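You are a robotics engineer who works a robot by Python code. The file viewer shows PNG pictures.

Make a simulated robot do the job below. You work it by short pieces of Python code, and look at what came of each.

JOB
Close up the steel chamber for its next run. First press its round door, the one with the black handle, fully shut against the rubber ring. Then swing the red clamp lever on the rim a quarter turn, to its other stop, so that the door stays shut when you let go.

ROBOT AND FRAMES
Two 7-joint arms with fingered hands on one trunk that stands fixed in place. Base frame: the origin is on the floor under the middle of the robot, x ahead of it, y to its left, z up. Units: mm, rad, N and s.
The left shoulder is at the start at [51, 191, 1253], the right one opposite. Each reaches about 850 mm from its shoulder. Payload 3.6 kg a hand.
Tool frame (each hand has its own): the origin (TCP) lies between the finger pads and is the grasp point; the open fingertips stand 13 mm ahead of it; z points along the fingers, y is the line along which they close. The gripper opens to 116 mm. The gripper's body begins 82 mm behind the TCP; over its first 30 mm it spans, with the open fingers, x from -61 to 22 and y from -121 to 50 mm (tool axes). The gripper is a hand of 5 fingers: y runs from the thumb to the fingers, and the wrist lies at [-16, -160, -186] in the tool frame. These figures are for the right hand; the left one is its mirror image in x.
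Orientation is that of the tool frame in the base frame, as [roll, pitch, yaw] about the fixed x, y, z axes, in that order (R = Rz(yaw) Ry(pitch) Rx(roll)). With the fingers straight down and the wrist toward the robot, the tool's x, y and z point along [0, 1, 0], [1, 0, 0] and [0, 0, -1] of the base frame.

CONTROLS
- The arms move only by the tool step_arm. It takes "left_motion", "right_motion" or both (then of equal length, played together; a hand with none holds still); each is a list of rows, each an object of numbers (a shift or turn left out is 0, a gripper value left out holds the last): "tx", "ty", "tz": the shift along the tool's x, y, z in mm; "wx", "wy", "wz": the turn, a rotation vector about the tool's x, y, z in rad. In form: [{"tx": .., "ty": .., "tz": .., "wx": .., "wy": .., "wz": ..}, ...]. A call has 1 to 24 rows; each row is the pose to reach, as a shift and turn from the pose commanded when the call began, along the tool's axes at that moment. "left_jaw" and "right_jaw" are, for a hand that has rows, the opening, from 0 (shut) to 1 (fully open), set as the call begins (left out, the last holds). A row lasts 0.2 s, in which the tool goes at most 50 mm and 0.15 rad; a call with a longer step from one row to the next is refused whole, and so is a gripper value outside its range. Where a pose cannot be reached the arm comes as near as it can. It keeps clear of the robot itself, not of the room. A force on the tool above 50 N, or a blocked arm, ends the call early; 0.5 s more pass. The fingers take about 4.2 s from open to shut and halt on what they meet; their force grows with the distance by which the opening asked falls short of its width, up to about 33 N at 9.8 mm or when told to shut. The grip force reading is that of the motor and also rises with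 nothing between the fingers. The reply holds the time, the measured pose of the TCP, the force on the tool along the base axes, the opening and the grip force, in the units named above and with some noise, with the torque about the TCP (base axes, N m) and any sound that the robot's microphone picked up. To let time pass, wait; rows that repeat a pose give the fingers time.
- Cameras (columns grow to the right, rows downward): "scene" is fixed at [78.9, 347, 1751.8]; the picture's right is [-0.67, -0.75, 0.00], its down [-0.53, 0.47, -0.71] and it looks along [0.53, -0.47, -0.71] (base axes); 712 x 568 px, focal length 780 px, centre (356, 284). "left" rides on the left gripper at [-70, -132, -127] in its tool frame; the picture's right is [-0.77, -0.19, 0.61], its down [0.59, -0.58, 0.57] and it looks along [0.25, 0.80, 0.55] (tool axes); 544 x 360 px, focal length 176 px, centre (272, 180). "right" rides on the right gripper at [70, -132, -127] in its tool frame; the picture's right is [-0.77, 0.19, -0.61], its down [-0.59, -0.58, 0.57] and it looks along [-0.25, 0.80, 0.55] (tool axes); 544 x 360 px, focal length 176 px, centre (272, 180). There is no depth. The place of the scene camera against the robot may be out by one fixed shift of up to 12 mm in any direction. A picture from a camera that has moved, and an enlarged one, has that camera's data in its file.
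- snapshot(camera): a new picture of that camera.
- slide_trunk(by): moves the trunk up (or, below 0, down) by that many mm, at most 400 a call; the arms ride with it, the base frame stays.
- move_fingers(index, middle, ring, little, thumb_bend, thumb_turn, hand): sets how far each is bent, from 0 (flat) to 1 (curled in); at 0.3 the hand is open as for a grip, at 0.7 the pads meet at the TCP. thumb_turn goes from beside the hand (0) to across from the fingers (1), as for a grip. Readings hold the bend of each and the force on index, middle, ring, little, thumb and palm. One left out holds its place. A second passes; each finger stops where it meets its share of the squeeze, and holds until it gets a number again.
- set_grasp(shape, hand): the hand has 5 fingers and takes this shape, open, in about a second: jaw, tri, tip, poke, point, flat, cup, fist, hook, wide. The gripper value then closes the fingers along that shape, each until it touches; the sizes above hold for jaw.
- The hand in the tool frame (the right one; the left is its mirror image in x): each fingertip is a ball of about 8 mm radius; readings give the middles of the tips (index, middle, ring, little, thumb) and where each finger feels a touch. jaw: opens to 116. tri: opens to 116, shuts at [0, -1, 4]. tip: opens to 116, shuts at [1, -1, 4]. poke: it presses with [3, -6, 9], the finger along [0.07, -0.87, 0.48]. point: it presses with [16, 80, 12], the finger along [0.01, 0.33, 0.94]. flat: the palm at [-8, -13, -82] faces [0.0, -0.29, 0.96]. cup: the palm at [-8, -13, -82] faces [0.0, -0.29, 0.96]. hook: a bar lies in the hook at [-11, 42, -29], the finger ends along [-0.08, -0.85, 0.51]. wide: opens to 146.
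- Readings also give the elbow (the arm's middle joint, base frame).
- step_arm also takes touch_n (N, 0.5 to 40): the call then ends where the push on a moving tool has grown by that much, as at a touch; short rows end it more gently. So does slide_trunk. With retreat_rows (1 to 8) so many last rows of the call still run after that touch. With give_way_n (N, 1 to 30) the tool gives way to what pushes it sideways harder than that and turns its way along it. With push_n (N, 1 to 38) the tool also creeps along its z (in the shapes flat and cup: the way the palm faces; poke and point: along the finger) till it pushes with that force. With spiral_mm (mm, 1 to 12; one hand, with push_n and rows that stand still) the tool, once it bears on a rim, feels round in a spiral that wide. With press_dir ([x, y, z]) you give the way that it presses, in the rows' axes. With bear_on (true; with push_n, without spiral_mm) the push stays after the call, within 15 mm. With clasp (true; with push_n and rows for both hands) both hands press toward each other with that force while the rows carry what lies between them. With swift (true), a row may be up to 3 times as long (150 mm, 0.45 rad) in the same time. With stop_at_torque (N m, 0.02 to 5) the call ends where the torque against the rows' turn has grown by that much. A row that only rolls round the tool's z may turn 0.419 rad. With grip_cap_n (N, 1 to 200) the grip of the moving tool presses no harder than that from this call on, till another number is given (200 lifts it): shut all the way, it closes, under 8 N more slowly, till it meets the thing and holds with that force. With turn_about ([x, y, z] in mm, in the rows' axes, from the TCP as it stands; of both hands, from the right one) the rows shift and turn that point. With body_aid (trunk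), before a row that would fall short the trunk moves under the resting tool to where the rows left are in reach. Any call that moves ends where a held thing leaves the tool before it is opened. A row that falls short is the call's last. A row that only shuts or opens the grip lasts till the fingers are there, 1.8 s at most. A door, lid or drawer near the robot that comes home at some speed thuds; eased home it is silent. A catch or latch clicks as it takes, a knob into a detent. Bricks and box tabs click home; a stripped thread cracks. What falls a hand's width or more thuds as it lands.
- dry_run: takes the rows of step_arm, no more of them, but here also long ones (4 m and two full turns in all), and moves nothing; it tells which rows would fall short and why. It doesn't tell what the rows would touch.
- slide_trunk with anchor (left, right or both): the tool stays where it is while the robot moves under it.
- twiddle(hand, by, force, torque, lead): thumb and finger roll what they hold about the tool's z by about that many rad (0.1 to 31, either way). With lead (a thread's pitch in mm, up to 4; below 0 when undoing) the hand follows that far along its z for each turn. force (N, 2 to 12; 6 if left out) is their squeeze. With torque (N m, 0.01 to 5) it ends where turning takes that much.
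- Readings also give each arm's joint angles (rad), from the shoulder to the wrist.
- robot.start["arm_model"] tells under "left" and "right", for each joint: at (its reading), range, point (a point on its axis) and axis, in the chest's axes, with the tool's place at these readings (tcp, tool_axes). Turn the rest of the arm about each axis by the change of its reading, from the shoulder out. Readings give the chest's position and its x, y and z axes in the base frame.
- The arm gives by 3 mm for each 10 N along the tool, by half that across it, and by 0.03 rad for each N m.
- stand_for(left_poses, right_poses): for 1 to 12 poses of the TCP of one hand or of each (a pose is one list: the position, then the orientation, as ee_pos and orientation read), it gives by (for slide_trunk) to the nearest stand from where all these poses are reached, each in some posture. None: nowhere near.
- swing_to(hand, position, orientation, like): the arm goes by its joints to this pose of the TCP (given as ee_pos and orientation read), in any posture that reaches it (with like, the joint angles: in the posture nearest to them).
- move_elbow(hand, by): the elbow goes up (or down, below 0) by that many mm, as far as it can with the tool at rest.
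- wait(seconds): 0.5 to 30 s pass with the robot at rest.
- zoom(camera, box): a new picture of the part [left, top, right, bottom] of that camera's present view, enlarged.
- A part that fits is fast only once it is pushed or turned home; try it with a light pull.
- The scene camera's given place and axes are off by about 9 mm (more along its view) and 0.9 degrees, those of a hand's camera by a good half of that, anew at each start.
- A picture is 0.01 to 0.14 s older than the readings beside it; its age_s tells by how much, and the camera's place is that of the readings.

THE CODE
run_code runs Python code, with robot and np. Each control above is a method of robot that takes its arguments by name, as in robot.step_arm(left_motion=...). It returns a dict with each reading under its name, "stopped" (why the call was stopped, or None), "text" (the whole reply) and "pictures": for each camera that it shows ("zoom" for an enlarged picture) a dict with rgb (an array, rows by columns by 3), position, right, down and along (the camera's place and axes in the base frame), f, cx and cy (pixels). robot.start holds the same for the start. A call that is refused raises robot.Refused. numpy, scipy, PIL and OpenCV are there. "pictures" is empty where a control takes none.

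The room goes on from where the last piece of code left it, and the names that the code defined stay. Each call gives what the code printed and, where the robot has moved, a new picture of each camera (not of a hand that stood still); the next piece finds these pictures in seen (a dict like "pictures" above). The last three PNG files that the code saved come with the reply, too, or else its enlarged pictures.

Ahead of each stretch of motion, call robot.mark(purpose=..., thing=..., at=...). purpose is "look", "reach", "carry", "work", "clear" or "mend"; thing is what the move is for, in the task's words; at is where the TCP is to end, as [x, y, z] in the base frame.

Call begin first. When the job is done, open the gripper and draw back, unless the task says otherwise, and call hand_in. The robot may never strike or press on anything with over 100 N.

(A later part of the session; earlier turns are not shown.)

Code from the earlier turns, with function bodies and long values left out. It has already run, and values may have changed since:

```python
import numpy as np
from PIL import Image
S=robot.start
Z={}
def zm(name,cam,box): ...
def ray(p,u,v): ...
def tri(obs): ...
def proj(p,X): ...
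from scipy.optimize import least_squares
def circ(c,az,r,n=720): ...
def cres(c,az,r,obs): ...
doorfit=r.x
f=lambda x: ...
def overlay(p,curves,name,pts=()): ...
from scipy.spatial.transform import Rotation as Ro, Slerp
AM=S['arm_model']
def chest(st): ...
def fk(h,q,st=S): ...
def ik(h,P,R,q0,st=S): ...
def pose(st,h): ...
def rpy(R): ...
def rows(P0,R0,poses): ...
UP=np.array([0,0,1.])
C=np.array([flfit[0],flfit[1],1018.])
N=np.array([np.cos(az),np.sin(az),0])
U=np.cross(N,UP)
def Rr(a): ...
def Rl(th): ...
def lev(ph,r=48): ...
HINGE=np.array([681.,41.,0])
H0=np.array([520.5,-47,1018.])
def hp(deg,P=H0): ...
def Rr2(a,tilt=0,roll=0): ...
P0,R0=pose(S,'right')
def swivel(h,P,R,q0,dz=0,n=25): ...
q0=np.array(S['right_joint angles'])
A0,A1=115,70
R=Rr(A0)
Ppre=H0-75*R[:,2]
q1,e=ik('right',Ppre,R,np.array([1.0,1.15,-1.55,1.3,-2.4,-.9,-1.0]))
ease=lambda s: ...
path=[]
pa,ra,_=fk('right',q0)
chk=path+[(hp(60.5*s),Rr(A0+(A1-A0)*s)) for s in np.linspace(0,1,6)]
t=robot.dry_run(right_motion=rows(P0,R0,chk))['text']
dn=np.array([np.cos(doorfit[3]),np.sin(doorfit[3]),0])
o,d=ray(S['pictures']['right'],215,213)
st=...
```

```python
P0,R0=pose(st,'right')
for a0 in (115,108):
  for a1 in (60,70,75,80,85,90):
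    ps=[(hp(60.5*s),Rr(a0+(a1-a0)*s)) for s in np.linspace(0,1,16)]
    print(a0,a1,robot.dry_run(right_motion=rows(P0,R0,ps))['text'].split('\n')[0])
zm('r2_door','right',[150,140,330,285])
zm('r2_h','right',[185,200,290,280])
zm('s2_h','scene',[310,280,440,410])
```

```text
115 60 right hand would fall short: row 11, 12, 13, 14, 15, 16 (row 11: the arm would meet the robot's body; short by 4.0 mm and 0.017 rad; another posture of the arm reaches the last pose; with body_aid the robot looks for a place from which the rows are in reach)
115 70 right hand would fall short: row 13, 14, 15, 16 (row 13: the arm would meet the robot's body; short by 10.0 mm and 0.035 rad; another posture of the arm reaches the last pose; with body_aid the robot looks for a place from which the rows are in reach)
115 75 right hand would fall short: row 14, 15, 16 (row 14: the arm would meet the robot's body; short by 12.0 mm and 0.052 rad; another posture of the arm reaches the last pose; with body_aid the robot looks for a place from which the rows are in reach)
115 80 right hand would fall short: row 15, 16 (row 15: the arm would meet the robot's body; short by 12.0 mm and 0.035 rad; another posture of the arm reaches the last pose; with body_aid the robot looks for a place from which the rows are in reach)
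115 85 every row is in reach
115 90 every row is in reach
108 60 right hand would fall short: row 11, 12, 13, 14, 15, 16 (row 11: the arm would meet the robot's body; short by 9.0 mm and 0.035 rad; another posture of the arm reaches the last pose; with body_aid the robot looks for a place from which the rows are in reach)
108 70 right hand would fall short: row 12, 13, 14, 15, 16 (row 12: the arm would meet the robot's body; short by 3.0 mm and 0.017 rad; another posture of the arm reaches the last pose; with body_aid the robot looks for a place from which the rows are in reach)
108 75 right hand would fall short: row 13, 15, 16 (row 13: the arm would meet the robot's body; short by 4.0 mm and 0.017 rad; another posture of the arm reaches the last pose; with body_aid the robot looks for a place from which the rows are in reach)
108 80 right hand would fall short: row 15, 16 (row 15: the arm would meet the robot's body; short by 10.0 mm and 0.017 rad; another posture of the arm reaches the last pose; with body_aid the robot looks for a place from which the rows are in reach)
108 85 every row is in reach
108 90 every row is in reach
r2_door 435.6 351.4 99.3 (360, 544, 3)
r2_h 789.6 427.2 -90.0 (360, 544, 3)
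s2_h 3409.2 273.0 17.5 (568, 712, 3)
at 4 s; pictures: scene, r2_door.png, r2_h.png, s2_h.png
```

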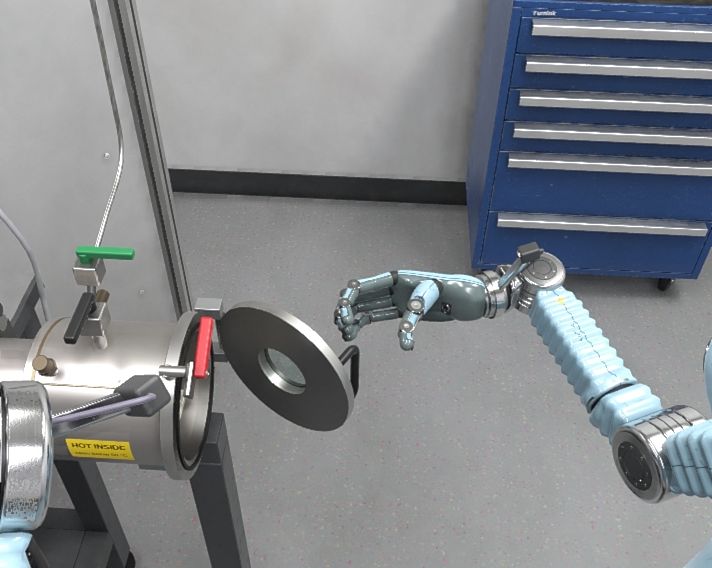

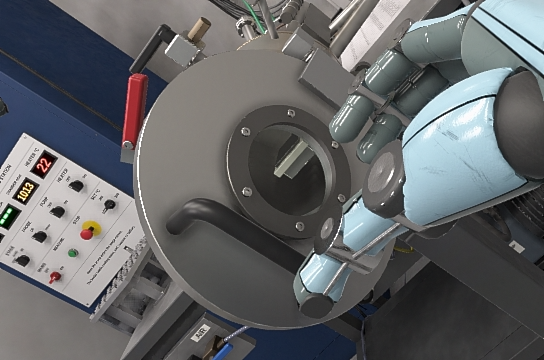

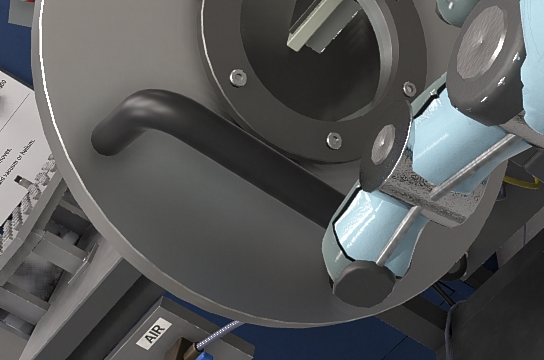

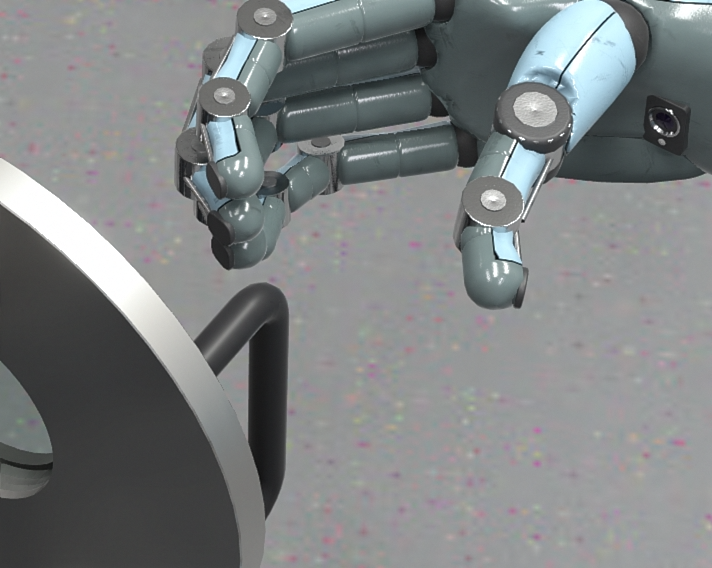

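```python
def tips(st,h):
    P,R=pose(st,h);return P+(R@np.array(st[h+'_fingertips']).T).T
T=tips(st,'right')
def ball(p,X,r=8):
    d=X-p['position'];d/=np.linalg.norm(d);a=np.cross(d,UP);a/=np.linalg.norm(a);b=np.cross(d,a);t=np.linspace(0,6.29,40)
    return X+r*(np.outer(np.cos(t),a)+np.outer(np.sin(t),b))
for n in('r2_door','r2_h','s2_h'):
    overlay(Z[n],[np.array([H0+[0,0,33],H0-[0,0,39]]),circ(doorfit[:3]+12*dn,doorfit[3],96)]+[ball(Z[n],X) for X in T],'o'+n)
print(tri([('s2_h',266,303),('r_h',337,208),('r2_h',157,106)]))
ps=[(hp(60.5*s),Rr(115+(92-115)*min(s,1))) for s in np.linspace(0,1.12,20)]
print(robot.dry_run(right_motion=rows(P0,R0,ps))['text'].split('\n')[0])
```

```text
(array([ 520.6,  -46.8, 1056. ]), [1.9, 2.1, 2.5])
every row is in reach
at 4 s; pictures: scene, or2_door.png, or2_h.png, os2_h.png
```

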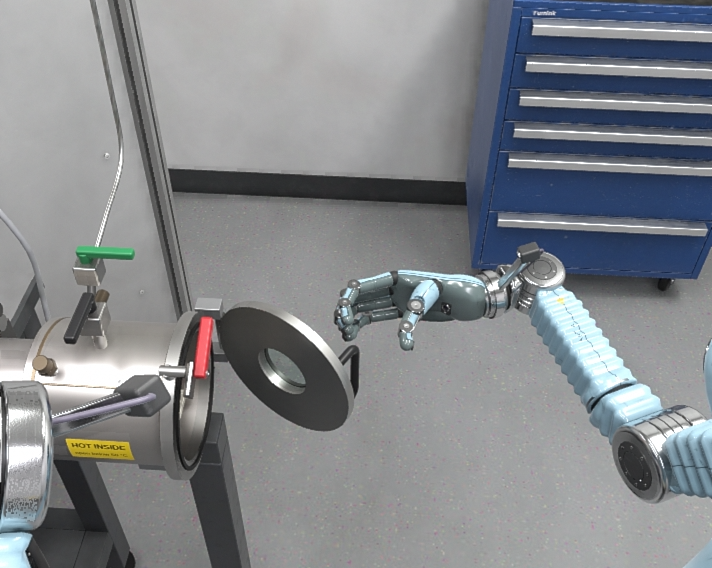

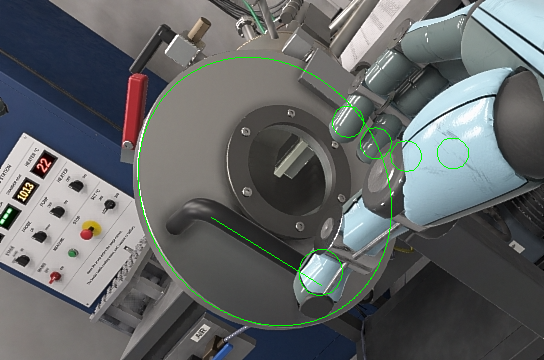

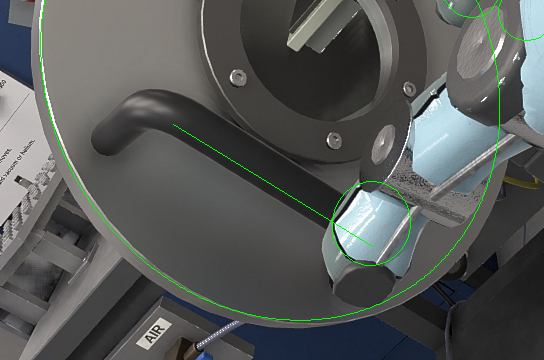

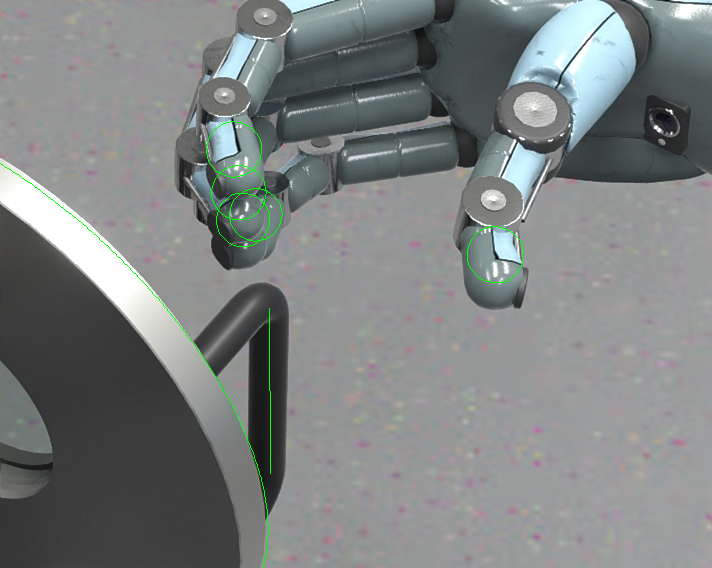

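```python
H0=np.array([520.8,-46.5,1020.])
Rg=Rr(115);Pg=H0-4*Rg[:,2]
sl=Slerp([0,1],Ro.from_matrix([R0,Rg]))
ps=[(P0+(Pg-P0)*s,sl(s).as_matrix()) for s in ease(np.linspace(0,1,7)[1:])]
robot.mark(purpose='reach',thing='black handle of the round door',at=Pg.tolist())
st=robot.step_arm(right_motion=rows(P0,R0,ps),right_jaw=0.28)
def brief(st,hs=('right',)):
    print('t',st['time_s'],'stopped',st['stopped'])
    for l in st['text'].split('\n'):
        if any(l.startswith(h) for h in hs) or not (l.startswith('left') or l.startswith('right') or l.startswith('chest') or l.startswith('trunk') or l.startswith('time')):print(l)
brief(st)
if st['stopped'] is None and np.linalg.norm(st['right_ft_force'])<4:
    st=robot.step_arm(right_motion=[{}],right_jaw=0.0,grip_cap_n=12)
    brief(st)
zm('r3_h','right',[170,130,350,300]);zm('s3_h','scene',[290,300,420,430])
```

```text
t 5.6 stopped None
right_ee_pos: [521.0, -48.9, 1019.4]
right_orientation: [-2.829, -1.568, 1.695]
right_ft_force: [0.3, -0.1, -0.4]
right_moment: [-0.01, -0.03, -0.02]
right_opening: 32.5
right_gripper_force: 0.0
right_shape: jaw
right_bend: [0.59, 0.59, 0.59, 0.59, 0.59, 1.0]
right_finger forces: [0.0, 0.0, 0.0, 0.1, 0.0, 0.0]
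right_fingertips: [[8.6, 22.5, 4.9], [-9.6, 24.1, 4.4], [-26.6, 24.7, 0.2], [-44.6, 28.5, -16.6], [-0.3, -23.9, 3.5]]
right_joint angles: [0.374, 0.22, 0.175, 1.452, -1.471, 1.265, -2.909]
right_elbow: [168.6, -256.9, 968.9]
right joints allow a turn about the tool's z of: [1.92, 0.0]
t 7.3 stopped None
right_ee_pos: [521.5, -49.0, 1018.4]
right_orientation: [-2.946, -1.564, 1.818]
right_ft_force: [4.5, 2.4, -0.3]
right_mean force: [1.08, 0.74, 0.27]
right_moment: [-0.08, -0.13, 0.02]
right_opening: 2.5
right_gripper_force: 10.5
right_shape: jaw
right_bend: [0.71, 0.71, 0.66, 0.7, 0.67, 1.0]
right_finger forces: [4.6, 1.1, 0.0, 4.7, 2.1, 0.0]
right_fingertips: [[8.6, 4.9, 4.9], [-8.9, 4.1, 3.3], [-26.6, 13.9, -1.6], [-43.4, 11.2, -16.6], [1.7, -7.1, 2.6]]
right_touch: [[8.2, 5.8, -1.6], [-8.6, 3.5, -2.4], -, [-46.9, 8.3, -9.2], [2.2, -1.5, -2.0]]
right_joint angles: [0.38, 0.222, 0.175, 1.445, -1.471, 1.271, -2.916]
right_elbow: [171.4, -255.2, 970.2]
right joints allow a turn about the tool's z of: [1.92, 0.0]
r3_h 371.6 297.4 105.9 (360, 544, 3)
s3_h 3409.2 360.4 -69.9 (568, 712, 3)
at 7 s; pictures: scene, right, r3_h.png, s3_h.png
```

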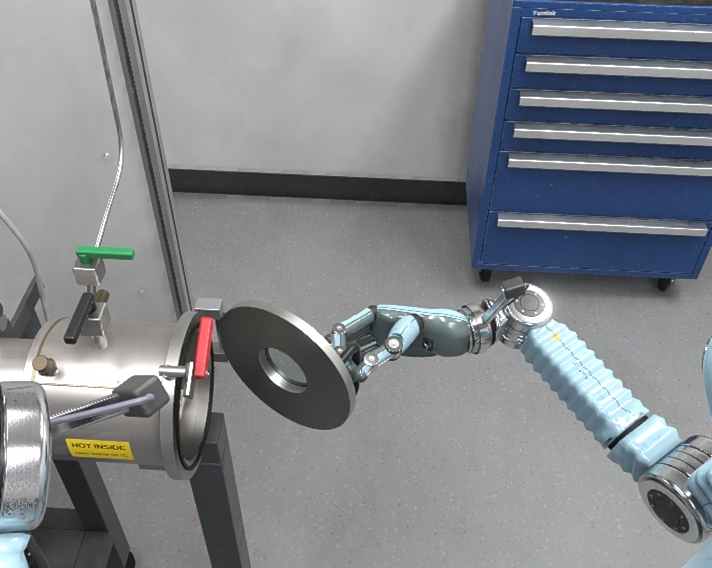

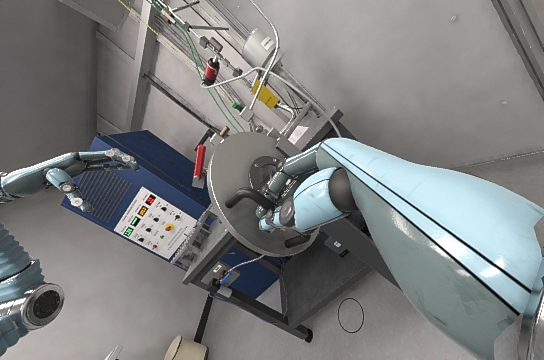

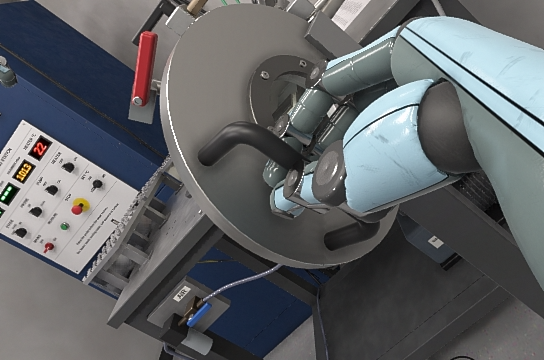

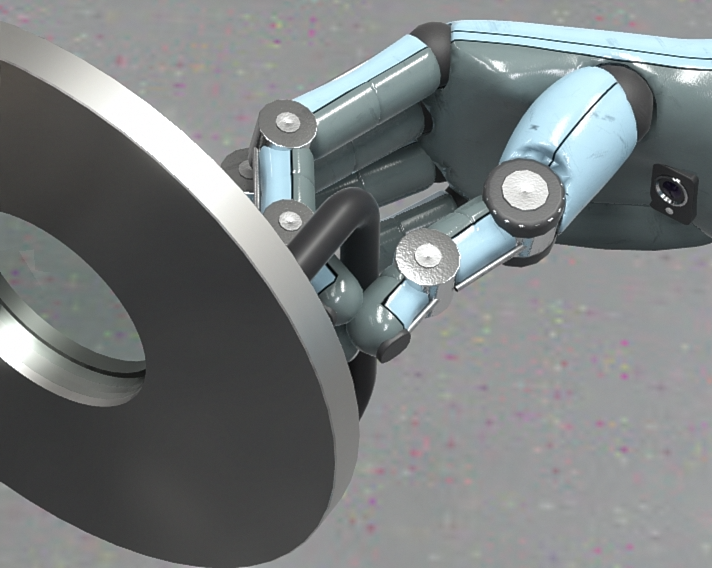

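```python
P0,R0=pose(st,'right')
bt=np.array([0,3,-7.]);B0=P0+R0@bt
HINGE=np.array([681.,40.5,0])
ang=lambda P:np.degrees(np.arctan2(-(P-HINGE)[1],-(P-HINGE)[0]))
Bc=C+71*U+53*N
print(B0,np.linalg.norm((B0-HINGE)[:2]),ang(B0),ang(H0),ang(Bc),np.linalg.norm((Bc-HINGE)[:2]))
TOT=ang(B0)-ang(Bc)
B0[2]=1019
def dpose(d):
    a=115+(90-115)*min(d/(TOT-6),1)
    R=Rr(a);return hp(d,B0)-R@bt,R
ps=[dpose((TOT-6)*s) for s in ease(np.linspace(0,1,17)[1:])]
t=robot.dry_run(right_motion=rows(P0,R0,ps+[dpose(TOT+k) for k in(-3,0,3,6,9)]))['text'];print(t)
if t.startswith('every'):
    robot.mark(purpose='work',thing='round door',at=dpose(TOT)[0].tolist())
    st=robot.step_arm(right_motion=rows(P0,R0,ps))
    brief(st);print(ps[-1][0])
    zm('r4_h','right',[170,110,370,300]);zm('s4','scene',[140,290,370,490]);zm('l4','left',[370,100,520,235])
```

```text
[ 527.21  -54.04 1018.44] 180.524462229545 31.58028268621084 28.505108994937753 -29.97270655692492 179.99005948367267
every row is in reach
right fingertips at the last pose, as now bent (base frame): [[544.0, 164.0, 1030.0], [544.0, 164.0, 1011.0], [553.0, 159.0, 994.0], [550.0, 144.0, 976.0], [532.0, 162.0, 1022.0]]
t 8.6 stopped stopped in row 3 (right hand): the held thing left the tool; the commanded pose is now the measured one
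right_ee_pos: [519.5, -40.9, 1019.2]
right_orientation: [1.485, -1.564, -2.646]
right_ft_force: [1.7, 2.3, -1.5]
right_moment: [0.0, -0.06, 0.03]
right_opening: 7.7
right_gripper_force: 4.8
right_shape: jaw
right_bend: [0.71, 0.71, 0.67, 0.7, 0.64, 1.0]
right_finger forces: [1.6, 0.5, 0.1, 1.9, 0.0, 0.0]
right_fingertips: [[8.6, 4.9, 4.9], [-8.9, 4.1, 3.3], [-26.7, 12.5, -0.5], [-43.4, 11.2, -16.6], [0.0, -10.1, 1.6]]
right_touch: [[9.6, 6.5, -4.5], [-9.8, 5.3, -3.8], -, [-43.2, 8.2, -11.9], -]
right_joint angles: [0.346, 0.195, 0.166, 1.497, -1.492, 1.229, -2.901]
right_elbow: [159.7, -250.0, 963.0]
right joints allow a turn about the tool's z of: [1.92, 0.0]
stopped in row 3 (right hand): the held thing left the tool; the commanded pose is now the measured one
[ 513.05  120.85 1019.  ]
r4_h 332.5 275.8 132.6 (360, 544, 3)
s4 2216.0 642.8 -17.0 (568, 712, 3)
l4 467.9 -181.3 213.3 (360, 544, 3)
at 10 s; pictures: scene, right, r4_h.png, s4.png, l4.png
```

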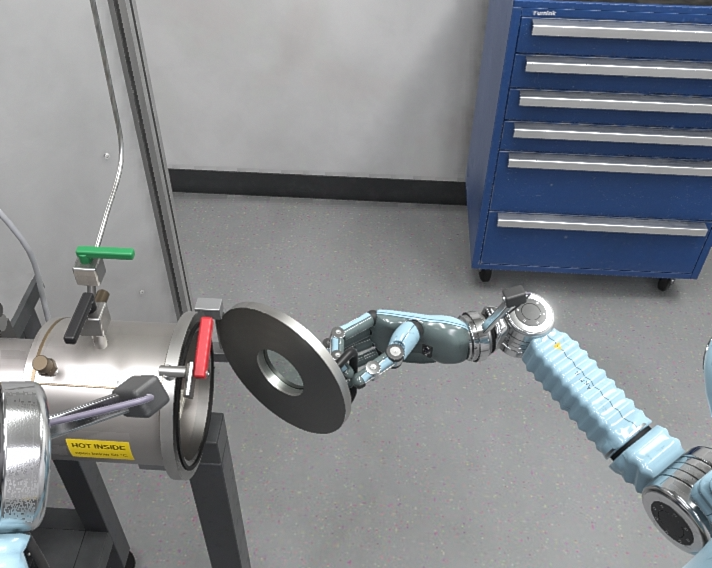

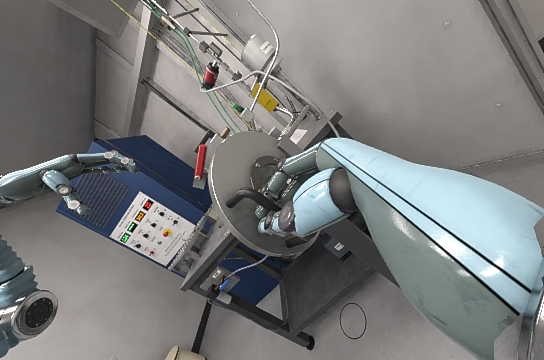

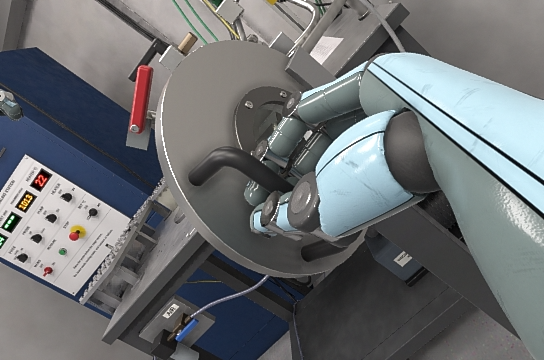

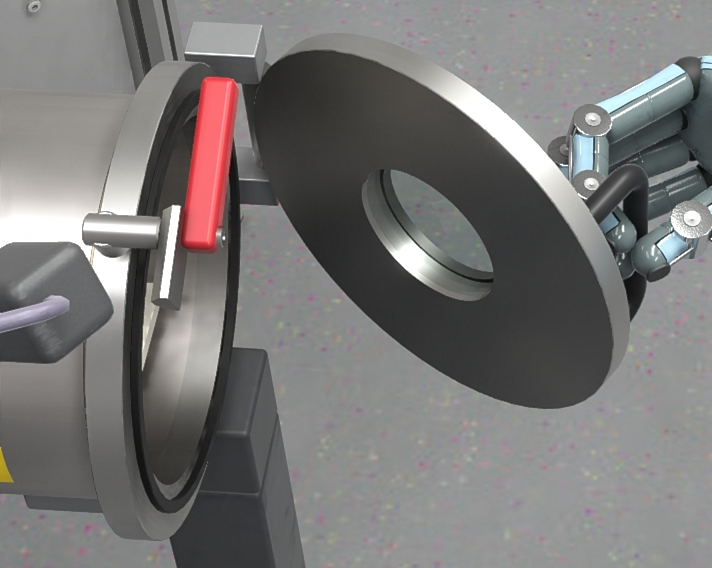

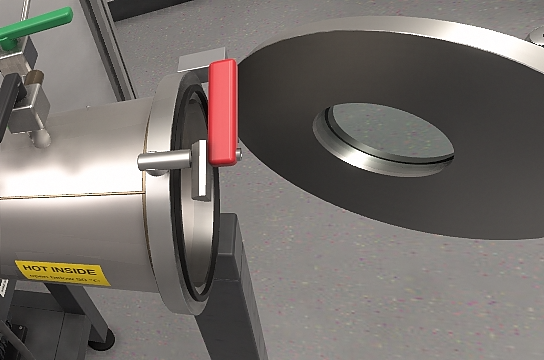

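```python
P0,R0=pose(st,'right')
d0=ang(B0)-ang(P0+R0@bt);print(d0)
ps=[dpose(d0+(TOT-6-d0)*s) for s in ease(np.linspace(0,1,16)[1:])]
st=robot.step_arm(right_motion=rows(P0,R0,ps))
brief(st);print(ps[-1][0])
zm('r4_h','right',[170,110,370,300]);zm('s4','scene',[140,290,370,490]);zm('l4','left',[370,100,520,235])
```

```text
2.531008726702794
t 15.4 stopped None
right_ee_pos: [513.9, 118.6, 1019.9]
right_orientation: [-2.374, -1.569, 0.8]
right_ft_force: [3.2, -0.4, 0.4]
right_moment: [-0.13, -0.1, 0.02]
right_opening: 2.3
right_gripper_force: 4.6
right_shape: jaw
right_bend: [0.71, 0.71, 0.67, 0.65, 0.66, 1.0]
right_finger forces: [1.3, 0.1, 0.4, 3.2, 0.1, 0.1]
right_fingertips: [[8.6, 4.9, 4.9], [-9.5, 5.5, 5.0], [-26.7, 13.0, -0.3], [-43.7, 19.7, -16.8], [-0.5, -8.7, 2.9]]
right_touch: [[11.2, 11.3, -7.9], -, [-26.8, 11.1, -7.4], [-43.6, 14.7, -14.1], -]
right_joint angles: [0.169, 0.047, -0.396, 1.817, -2.353, 0.414, -2.227]
right_elbow: [101.4, -194.9, 938.5]
right joints allow a turn about the tool's z of: [0.0, -0.175]
[ 513.05  120.85 1019.  ]
r4_h 332.5 275.8 132.6 (360, 544, 3)
s4 2216.0 642.8 -17.0 (568, 712, 3)
l4 467.9 -181.3 213.3 (360, 544, 3)
at 15 s; pictures: scene, right, r4_h.png, s4.png, l4.png
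```

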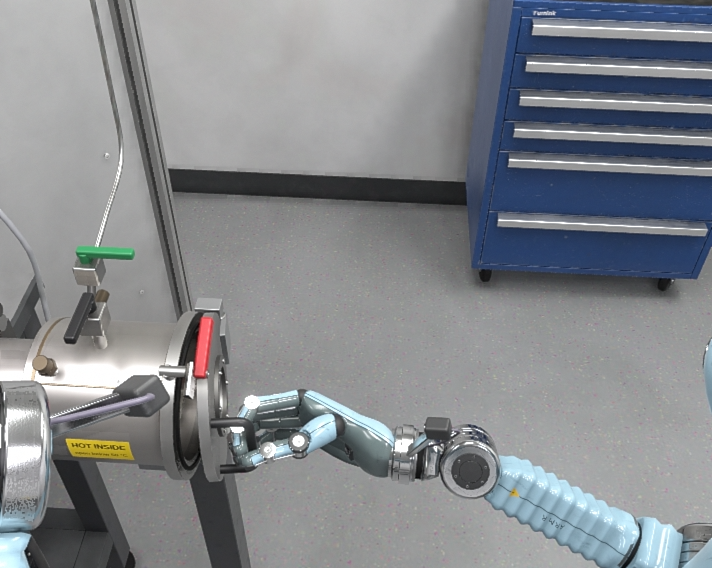

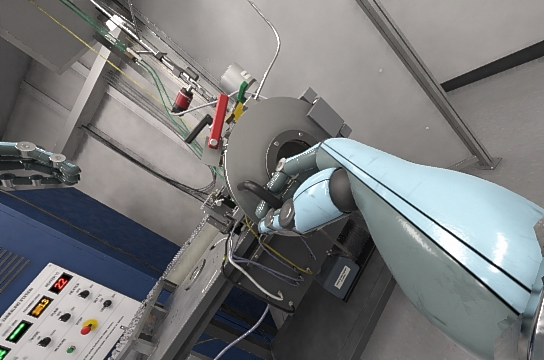

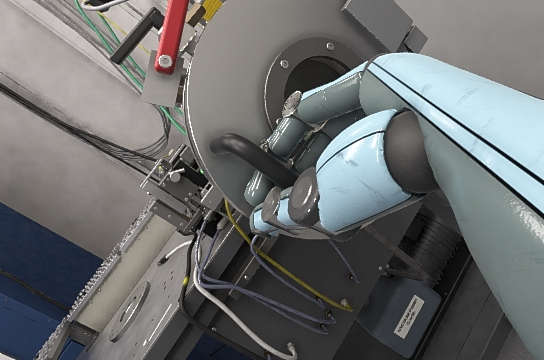

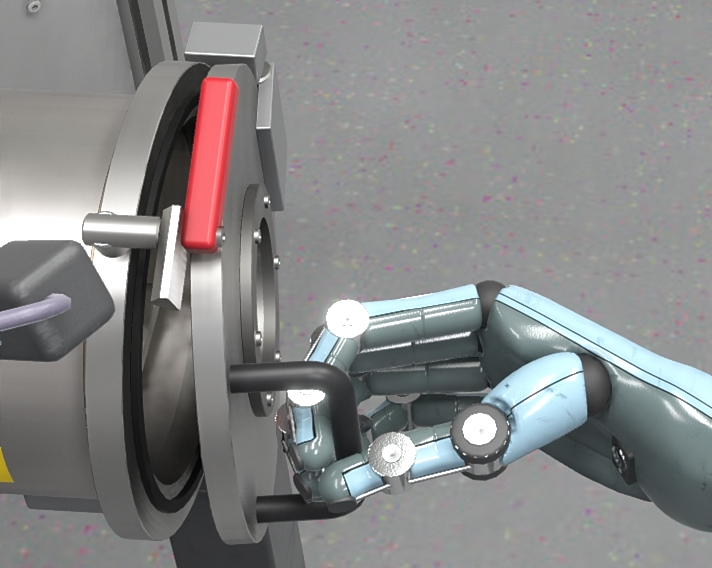

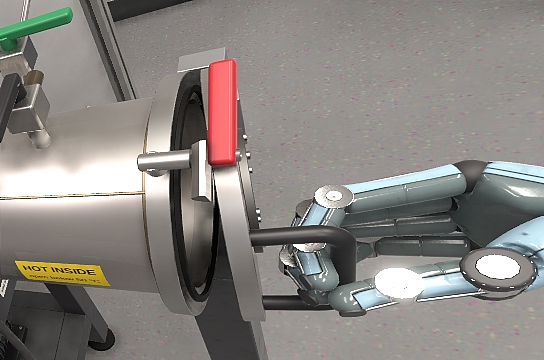

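```python
Pc,Rc=ps[-1]   # commanded pose
dirn=np.array([np.cos(np.radians(59)),np.sin(np.radians(59)),0])
ds=[3,8,13,17,20.5,23.5,26,28.5,31,33.5,36,38.5,41]
ps=[(Pc+dirn*d,Rc) for d in ds]
print(robot.dry_run(right_motion=rows(Pc,Rc,ps))['text'])
robot.mark(purpose='work',thing='round door',at=(Pc+dirn*30).tolist())
st=robot.step_arm(right_motion=rows(Pc,Rc,ps),touch_n=10)
brief(st)
zm('r5_h','right',[170,90,370,280]);zm('s5','scene',[140,290,320,490]);zm('l5','left',[370,110,490,230])
```

```text
every row is in reach
right fingertips at the last pose, as now bent (base frame): [[538.0, 159.0, 1029.0], [538.0, 160.0, 1010.0], [546.0, 155.0, 993.0], [552.0, 138.0, 976.0], [524.0, 158.0, 1020.0]]
t 18.8 stopped stopped in row 13 (right hand): the force on the tool changed by as much as was asked; the commanded pose now lies on the row's line, as far along as the tool got
right_ee_pos: [531.2, 148.3, 1021.4]
right_orientation: [-3.038, -1.565, 1.459]
right_ft_force: [-1.6, -5.6, 1.6]
right_moment: [-0.15, -0.03, -0.12]
right_opening: 0.0
right_gripper_force: 3.0
right_shape: jaw
right_bend: [0.71, 0.72, 0.68, 0.64, 0.69, 1.0]
right_finger forces: [0.1, 5.1, 0.0, 2.4, 0.1, 0.0]
right_fingertips: [[8.1, 3.6, 5.3], [-10.2, 1.7, 4.3], [-27.1, 11.4, -0.4], [-43.2, 18.8, -17.1], [-0.5, -8.7, 2.9]]
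right_touch: [-, [-7.4, 31.4, 4.1], -, [-45.6, 16.8, -12.1], -]
right_joint angles: [0.244, -0.007, -0.424, 1.716, -2.452, 0.375, -2.157]
right_elbow: [121.5, -170.0, 946.8]
right joints allow a turn about the tool's z of: [0.0, -1.047]
stopped in row 13 (right hand): the force on the tool changed by as much as was asked; the commanded pose now lies on the row's line, as far along as the tool got
r5_h 332.5 275.8 170.5 (360, 544, 3)
s5 2216.0 713.8 -17.0 (568, 712, 3)
l5 526.4 -202.0 210.0 (360, 544, 3)
at 19 s; pictures: scene, right, r5_h.png, s5.png, l5.png
```

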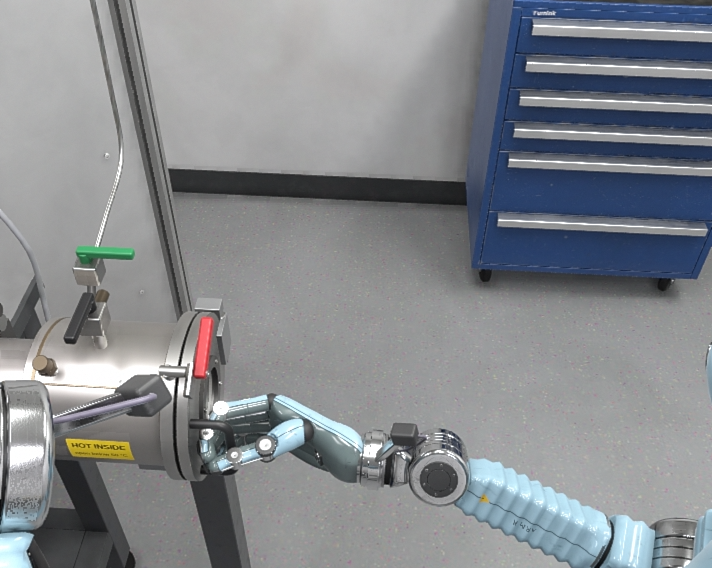

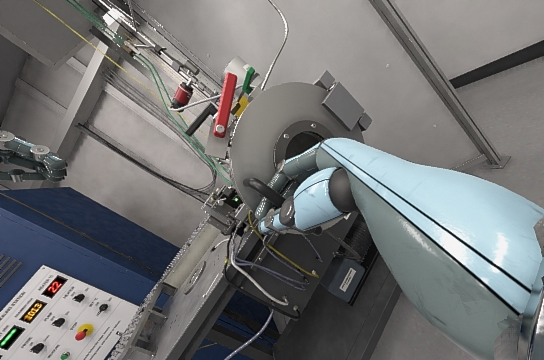

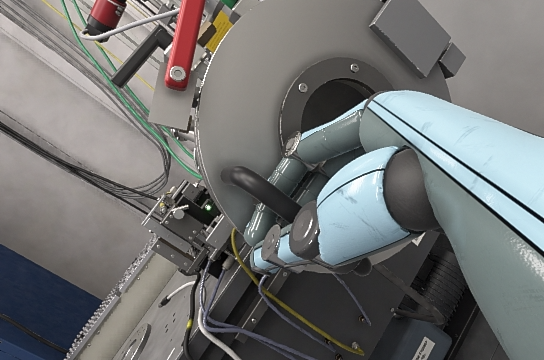

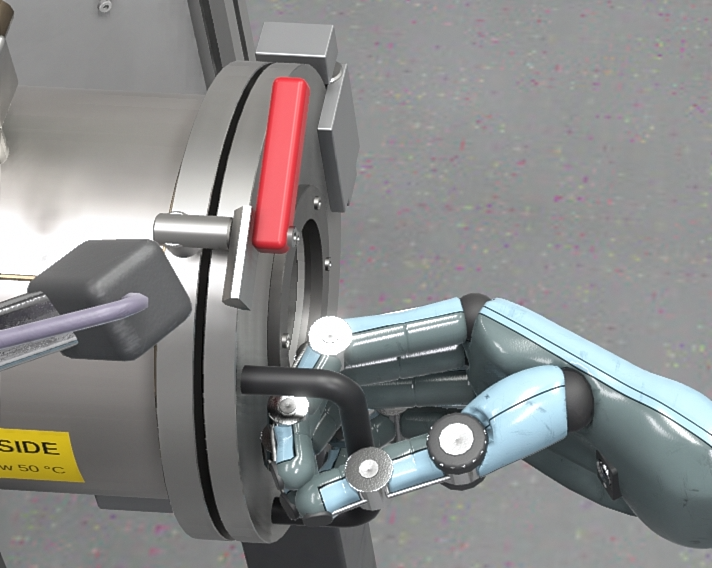

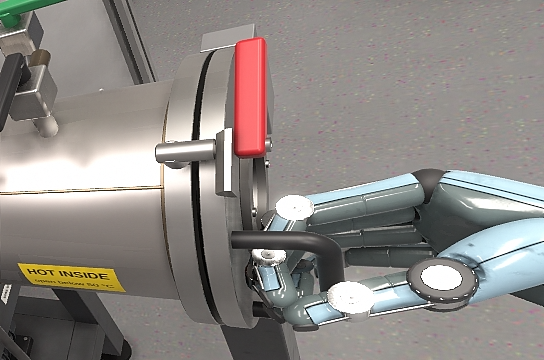

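```python
a=zm('s6a','scene',[140,340,250,430]);la=zm('l6a','left',[375,135,465,195])
Pc,Rc=pose(st,'right')
pd=Rc.T@np.array([np.cos(np.radians(48)),np.sin(np.radians(48)),0])
robot.mark(purpose='work',thing='round door',at=(Pc-5*N).tolist())
st=robot.step_arm(right_motion=[{}]*4,push_n=20,press_dir=pd.tolist(),bear_on=True)
brief(st)
b=zm('s6b','scene',[140,340,250,430]);lb=zm('l6b','left',[375,135,465,195])
zm('s6','scene',[140,290,320,490])
Image.fromarray(np.hstack([a['rgb'],b['rgb']])).save('cmp_s.png');Image.fromarray(np.hstack([la['rgb'],lb['rgb']])).save('cmp_l.png')
```

```text
s6a 4924.5 1372.1 -353.4 (568, 712, 3)
l6a 1052.8 -616.0 270.0 (360, 544, 3)
t 20.1 stopped None
right_ee_pos: [534.0, 148.6, 1020.9]
right_orientation: [-2.474, -1.566, 0.89]
right_ft_force: [-9.6, -13.9, 2.2]
right_mean force: [-6.39, -10.99, 1.98]
right_still pressing with: 20
right_moment: [-0.19, 0.06, -0.36]
right_opening: 0.0
right_gripper_force: 2.8
right_shape: jaw
right_bend: [0.71, 0.73, 0.69, 0.65, 0.69, 1.0]
right_finger forces: [0.0, 13.5, 2.9, 0.7, 0.0, 0.1]
right_fingertips: [[8.1, 3.6, 5.3], [-10.4, -0.5, 3.0], [-27.9, 9.6, -1.0], [-44.3, 18.9, -15.8], [-0.5, -8.7, 2.9]]
right_touch: [-, [-9.1, 28.7, 3.5], [-29.8, 37.5, -4.1], [-47.5, 16.4, -11.4], -]
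right_joint angles: [0.251, -0.024, -0.415, 1.702, -2.468, 0.377, -2.155]
right_elbow: [123.7, -167.9, 944.1]
right joints allow a turn about the tool's z of: [0.0, -1.047]
s6b 4924.5 1372.1 -353.4 (568, 712, 3)
l6b 1052.8 -616.0 270.0 (360, 544, 3)
s6 2216.0 713.8 -17.0 (568, 712, 3)
at 20 s; pictures: scene, s6.png, cmp_s.png, cmp_l.png
```

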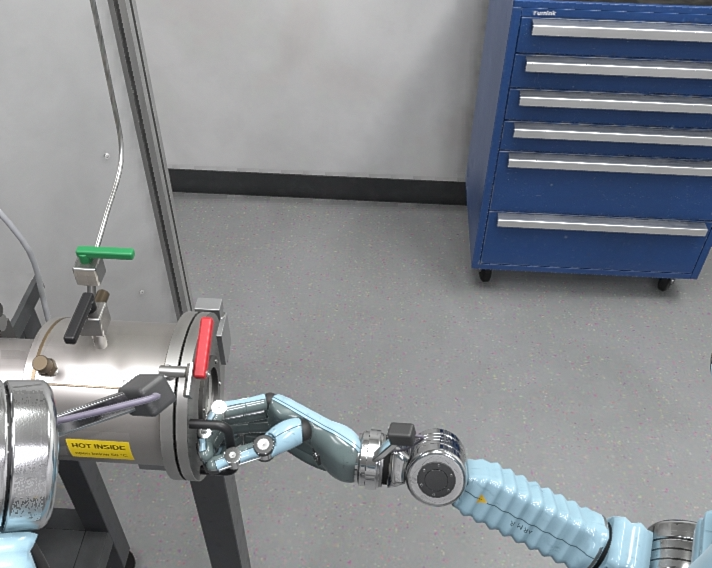

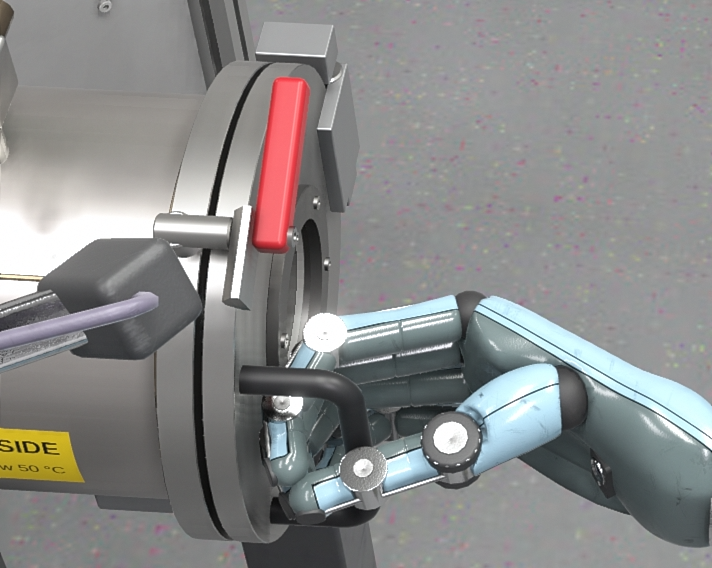

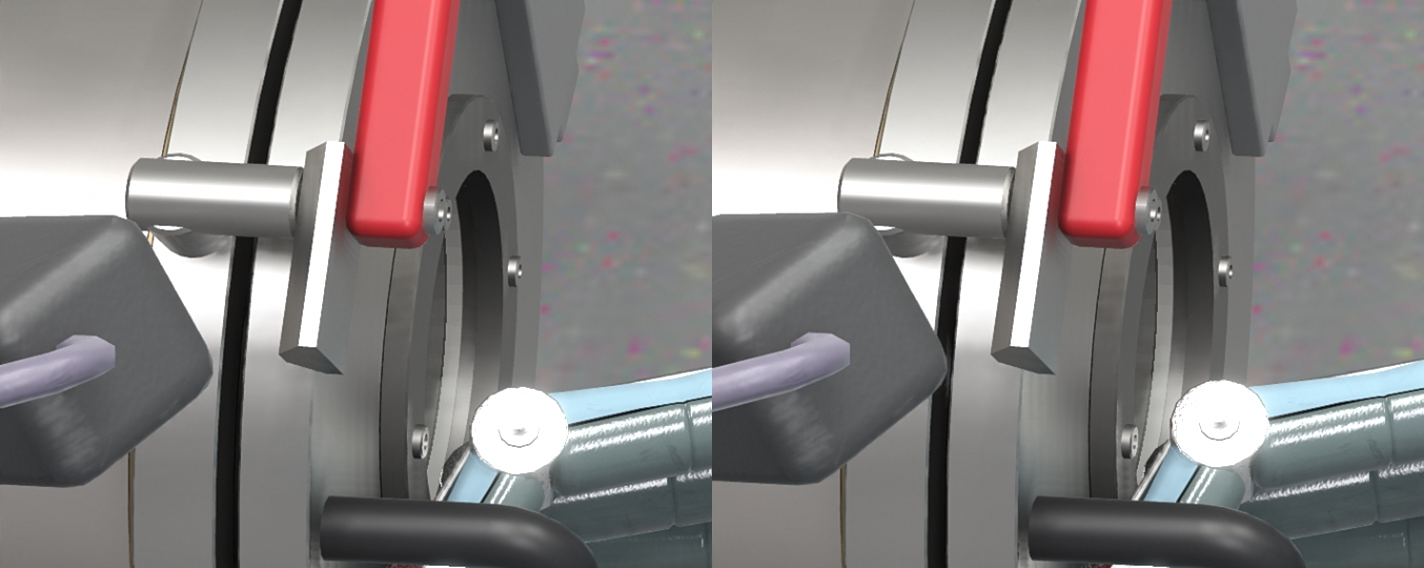

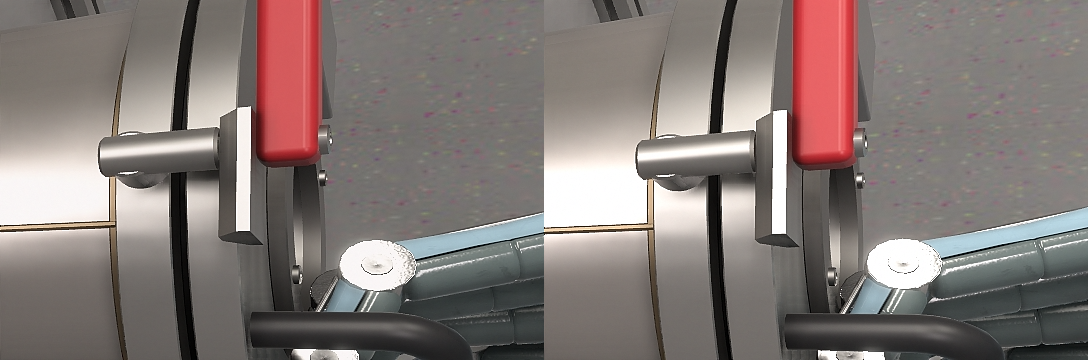

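```python
def ch(X): d=np.array(X)-C;return np.array([d@U,d@N,d[2]]).round(1)
sc=S['pictures']['scene']
for nm,ob in (('green tip',[(sc,133,254),('z3',143,57),('z2',323,26)]),('green base',[(sc,80,252),('z3',84,76)]),('black tip',[(sc,70,340),('z3',77,162)]),('brass',[(sc,40,363),('z3',57,193)]),
  ('tongue back outer',[('s6a',279,353),('l6a',220,238)]),('tongue front outer',[('s6a',317,347),('l6a',249,232)]),('tongue lead',[('s6a',343,374),('l6a',263,244)]),('tongue root',[('s6a',344,143),('l6a',251,107)])):
    X,e=tri(ob);print(nm,X,ch(X),e)
zm('r7','right',[185,55,275,150]);zm('s7','scene',[160,305,240,405]);zm('l7','left',[380,115,470,180])
```

```text
green tip [ 728.1  105.4 1153. ] [-89.  -74.5 135. ] [2.6, 3.3, 1.9]
green base [ 799.1  139.9 1130.7] [-114.  -149.3  112.7] [1.7, 1.7]
black tip [ 670.8  216.5 1140.1] [  30.5 -111.3  122.1] [2.8, 2.8]
brass [ 705.2  246.1 1093.8] [  27.5 -156.6   75.8] [3.3, 3.3]
tongue back outer [ 543.5  163.1 1122.8] [ 81.4  17.  104.8] [2.7, 2.7]
tongue front outer [ 541.6  157.4 1121.3] [ 78.7  22.3 103.3] [2.6, 2.6]
tongue lead [ 545.   152.8 1107.2] [73.  23.1 89.2] [2.3, 2.3]
tongue root [ 577.3  128.3 1116.4] [32.9 17.2 98.4] [2.3, 2.3]
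r7 664.9 431.2 473.7 (360, 544, 3)
s7 4432.0 1242.1 -119.3 (568, 712, 3)
l7 971.8 -575.4 360.0 (360, 544, 3)
at 20 s; pictures: r7.png, s7.png, l7.png
```

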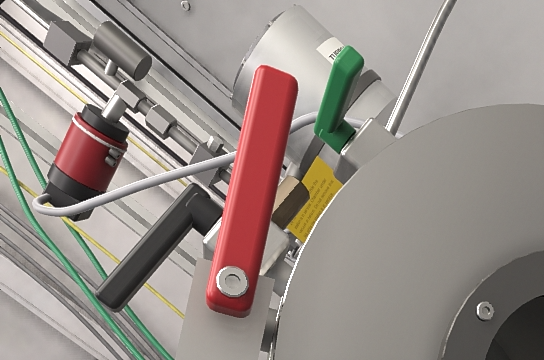

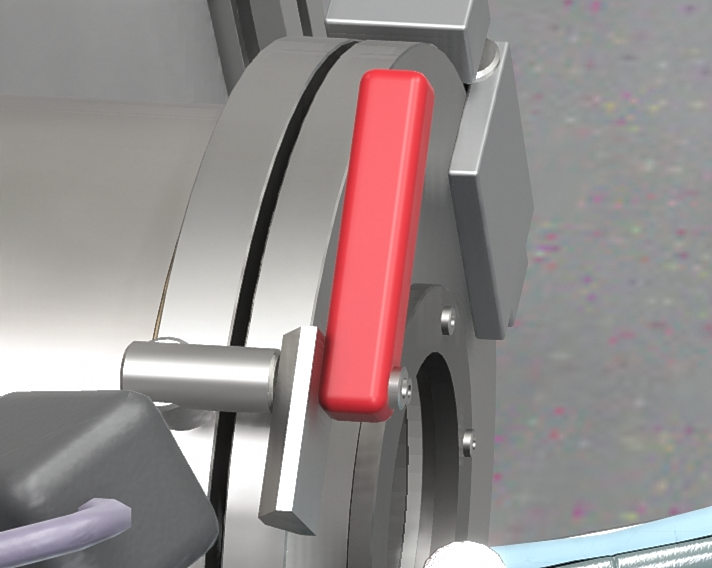

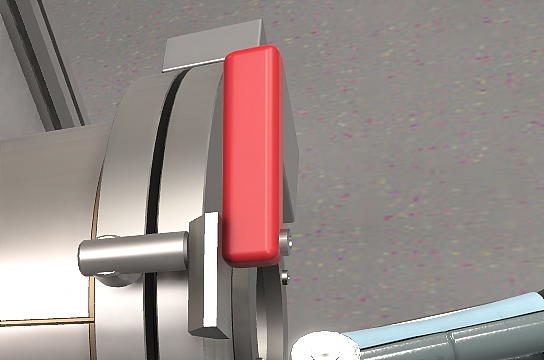

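```python
def camof(n): return {'s':0,'r':1,'l':2}[n[0]] if n not in('z1','z2','z3') else int(n[1])-1
def adj(p,x):
    M=np.stack([p['right'],p['down'],p['along']],1);q=dict(p)
    q['position']=p['position']+M@x[:3];M2=M@Ro.from_rotvec(x[3:]/1000).as_matrix()
    q['right'],q['down'],q['along']=M2.T;return q
OBS={'screw':[('s_cl',374,405),('r_cl',131,203),('l_cl',354,238),('r7',231,281),('s7',405,390),('l7',290,241),('r4_h',167,62)],
'hb1':[('s_cl',430,78),('r_hi',302,148)],'hb2':[('s_cl',444,20),('r_hi',352,149),('l_cl',323,15)],
'hb3':[('s_cl',303,68),('r_hi',291,92),('l_cl',224,66)],'hb4':[('s_cl',319,14),('r_hi',340,94),('l_cl',228,35)],
'ws1':[('s7',452,322),('r7',485,311)],
'hcorner':[('s2_h',266,303),('r_h',337,208),('r2_h',160,110)],
'tongue_root':[('s_cl',295,349),('l_cl',282,208),('r7',199,259),('r_cl',150,136)],
'tiptopfront':[('s_cl',390,120),('l_cl',340,44),('r7',258,69),('r_cl',383,136)]}
def bundle(OBS):
    ks=list(OBS);X0=np.array([tri(OBS[k])[0] for k in ks])
    sig=np.r_[[5]*3,[9]*3,[3]*3,[5]*3,[3]*3,[5]*3]
    def f(x):
        cams=x[:18].reshape(3,6);X=x[18:].reshape(-1,3);r=[x[:18]/sig]
        for k,Xk in zip(ks,X):
            for n,u,v in OBS[k]:
                o,d=ray(adj(Z[n],cams[camof(n)]),u,v);r.append(np.cross(d,Xk-o)/0.7)
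        return np.concatenate(r)
    r=least_squares(f,np.r_[np.zeros(18),X0.ravel()])
    print('rms',r.fun[18:].std()*0.7);print(r.x[:18].reshape(3,6))
    out=dict(zip(ks,r.x[18:].reshape(-1,3)))
    for k in ks:print(k,out[k],ch(out[k]))
    return r.x[:18].reshape(3,6),out
CAM,PT=bundle(OBS)
def onplane(n,u,v,nn):
    o,d=ray(adj(Z[n],CAM[camof(n)]),u,v);return o+d*((nn-(o-C)@N)/(d@N))
ns=ch(PT['screw'])[1]
for nm,u,v in(('tip mid',277,69),('tip top',255,70),('tip bot',292,76),('root mid',228,314),('root top',207,305),('root bot',249,313)):
    print(nm,ch(onplane('r7',u,v,ns-2.5)))
```

```text
rms 1.0701554521890269
[[  1.16  -4.27  -6.37  -0.64  -2.73 -18.81]
 [ -4.05  -1.36   1.67   8.08   5.83 -11.72]
 [ -0.68  -5.83  -1.51  -7.19  -3.69  -2.82]]
screw [ 556.92  123.71 1118.74] [ 43.9  35.  100.7]
hb1 [ 671.3    41.35 1063.91] [-95.   10.9  45.9]
hb2 [ 684.14   28.15 1065.24] [-113.4   11.    47.2]
hb3 [ 691.85   62.25 1065.13] [-94.4 -18.4  47.1]
hb4 [ 705.45   49.47 1064.79] [-113.1  -19.2   46.8]
ws1 [ 600.48   94.67 1064.1 ] [-7.3 24.2 46.1]
hcorner [ 522.24  -47.57 1058.03] [-54.1 179.6  40. ]
tongue_root [ 568.95  132.15 1131.16] [ 41.5  20.5 113.2]
tiptopfront [ 594.85   91.48 1148.81] [ -5.6  30.4 130.8]
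tip mid [ -9.5  32.5 127.3]
tip top [ -5.1  32.5 130.9]
tip bot [-11.   32.5 123.5]
root mid [50.  32.5 97.8]
root top [ 51.5  32.5 103.1]
root bot [46.3 32.5 94.1]
at 20 s; pictures: none, as the robot has not moved
```

```python
PIV=C+44.5*U+26.5*N+100*UP;PH0=-64
P0,R0=pose(st,'left')
for th0 in (10,15,20,26):
    Rg=Rl(th0);Pg=lev(PH0,44)-4*Rg[:,2];Ppre=Pg-45*Rg[:,2]
    sl=Slerp([0,1],Ro.from_matrix([R0,Rg]))
    ps=[(P0+(Ppre-P0)*s,sl(s).as_matrix()) for s in ease(np.linspace(0,1,11)[1:])]
    for d in np.linspace(0,97,12):
        Q=Ro.from_rotvec(N*np.radians(d)).as_matrix();ps.append((PIV+Q@(Pg-PIV),Q@Rg))
    print(th0,ps[-1][0],robot.dry_run(left_motion=rows(P0,R0,ps))['text'].split('\n')[0])
for th,ph,q in ((20,-64,[1.4,1.3,-1.2,2,.8,-1.9,2]),(65,-19,[1.,1.3,-1,2.3,.3,-1.6,2.5]),(110,26,[.4,1.3,-1,2.3,-.6,-1.2,3.2])):
    for qq,e in swivel('left',lev(ph,44),Rl(th),np.array(q)):print(th,qq,e)
```

```text
10 [ 543.1   149.89 1153.73] every row is in reach
15 [ 543.19  149.81 1153.4 ] every row is in reach
20 [ 543.29  149.7  1153.09] every row is in reach
26 [ 543.43  149.55 1152.72] every row is in reach
20 [ 1.71  0.9  -1.41  1.92  0.91 -1.69  2.29] [ 332.27  320.14 1337.54]
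20 [ 1.27  0.7  -0.83  1.91  0.51 -2.01  1.91] [ 342.04  306.75 1208.17]
20 [ 1.1   0.5  -0.57  1.9   0.2  -2.11  1.61] [ 335.74  269.23 1142.96]
20 [ 1.01  0.3  -0.38  1.9  -0.1  -2.12  1.33] [ 323.41  222.89 1099.12]
20 [ 0.95  0.1  -0.22  1.89 -0.38 -2.07  1.08] [ 306.95  171.52 1071.9 ]
20 [ 0.92 -0.1  -0.07  1.89 -0.61 -1.97  0.86] [ 287.51  117.9  1059.91]
20 [ 0.92 -0.3   0.09  1.89 -0.8  -1.83  0.69] [ 266.08   64.45 1062.65]
65 [ 1.1   1.1  -1.05  2.34  0.15 -1.54  2.76] [ 269.1   414.98 1216.18]
65 [ 0.81  0.9  -0.69  2.33  0.06 -1.58  2.43] [ 254.96  394.7  1128.72]
65 [ 0.67  0.7  -0.49  2.32 -0.03 -1.58  2.18] [ 241.46  359.05 1068.59]
65 [ 0.58  0.5  -0.35  2.32 -0.11 -1.57  1.94] [ 227.84  313.72 1024.33]
65 [ 0.53  0.3  -0.23  2.31 -0.18 -1.53  1.72] [214.29 261.64 994.03]
65 [ 0.49  0.1  -0.12  2.31 -0.24 -1.49  1.51] [201.19 205.37 977.33]
65 [ 0.48 -0.1  -0.02  2.31 -0.3  -1.43  1.3 ] [188.98 147.37 974.13]
65 [ 0.49 -0.3   0.09  2.31 -0.34 -1.36  1.1 ] [178.13  90.03 984.27]
110 [ 0.51  0.9  -0.88  2.21 -0.88 -1.24  3.39] [ 184.02  410.34 1071.16]
110 [ 0.31  0.7  -0.62  2.2  -0.9  -1.01  3.19] [ 142.15  374.84 1013.14]
110 [ 0.2   0.5  -0.44  2.2  -0.89 -0.82  3.  ] [111.07 328.59 974.07]
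110 [ 0.12  0.3  -0.3   2.19 -0.82 -0.64  2.77] [ 87.9  275.43 949.12]
110 [ 0.07  0.1  -0.18  2.19 -0.66 -0.49  2.47] [ 72.07 218.23 936.96]
110 [ 0.05 -0.1  -0.07  2.19 -0.34 -0.39  2.02] [ 63.5  159.58 936.99]
110 [ 0.05 -0.3   0.05  2.19  0.11 -0.36  1.43] [ 62.23 101.98 948.7 ]
at 20 s; pictures: scene
```

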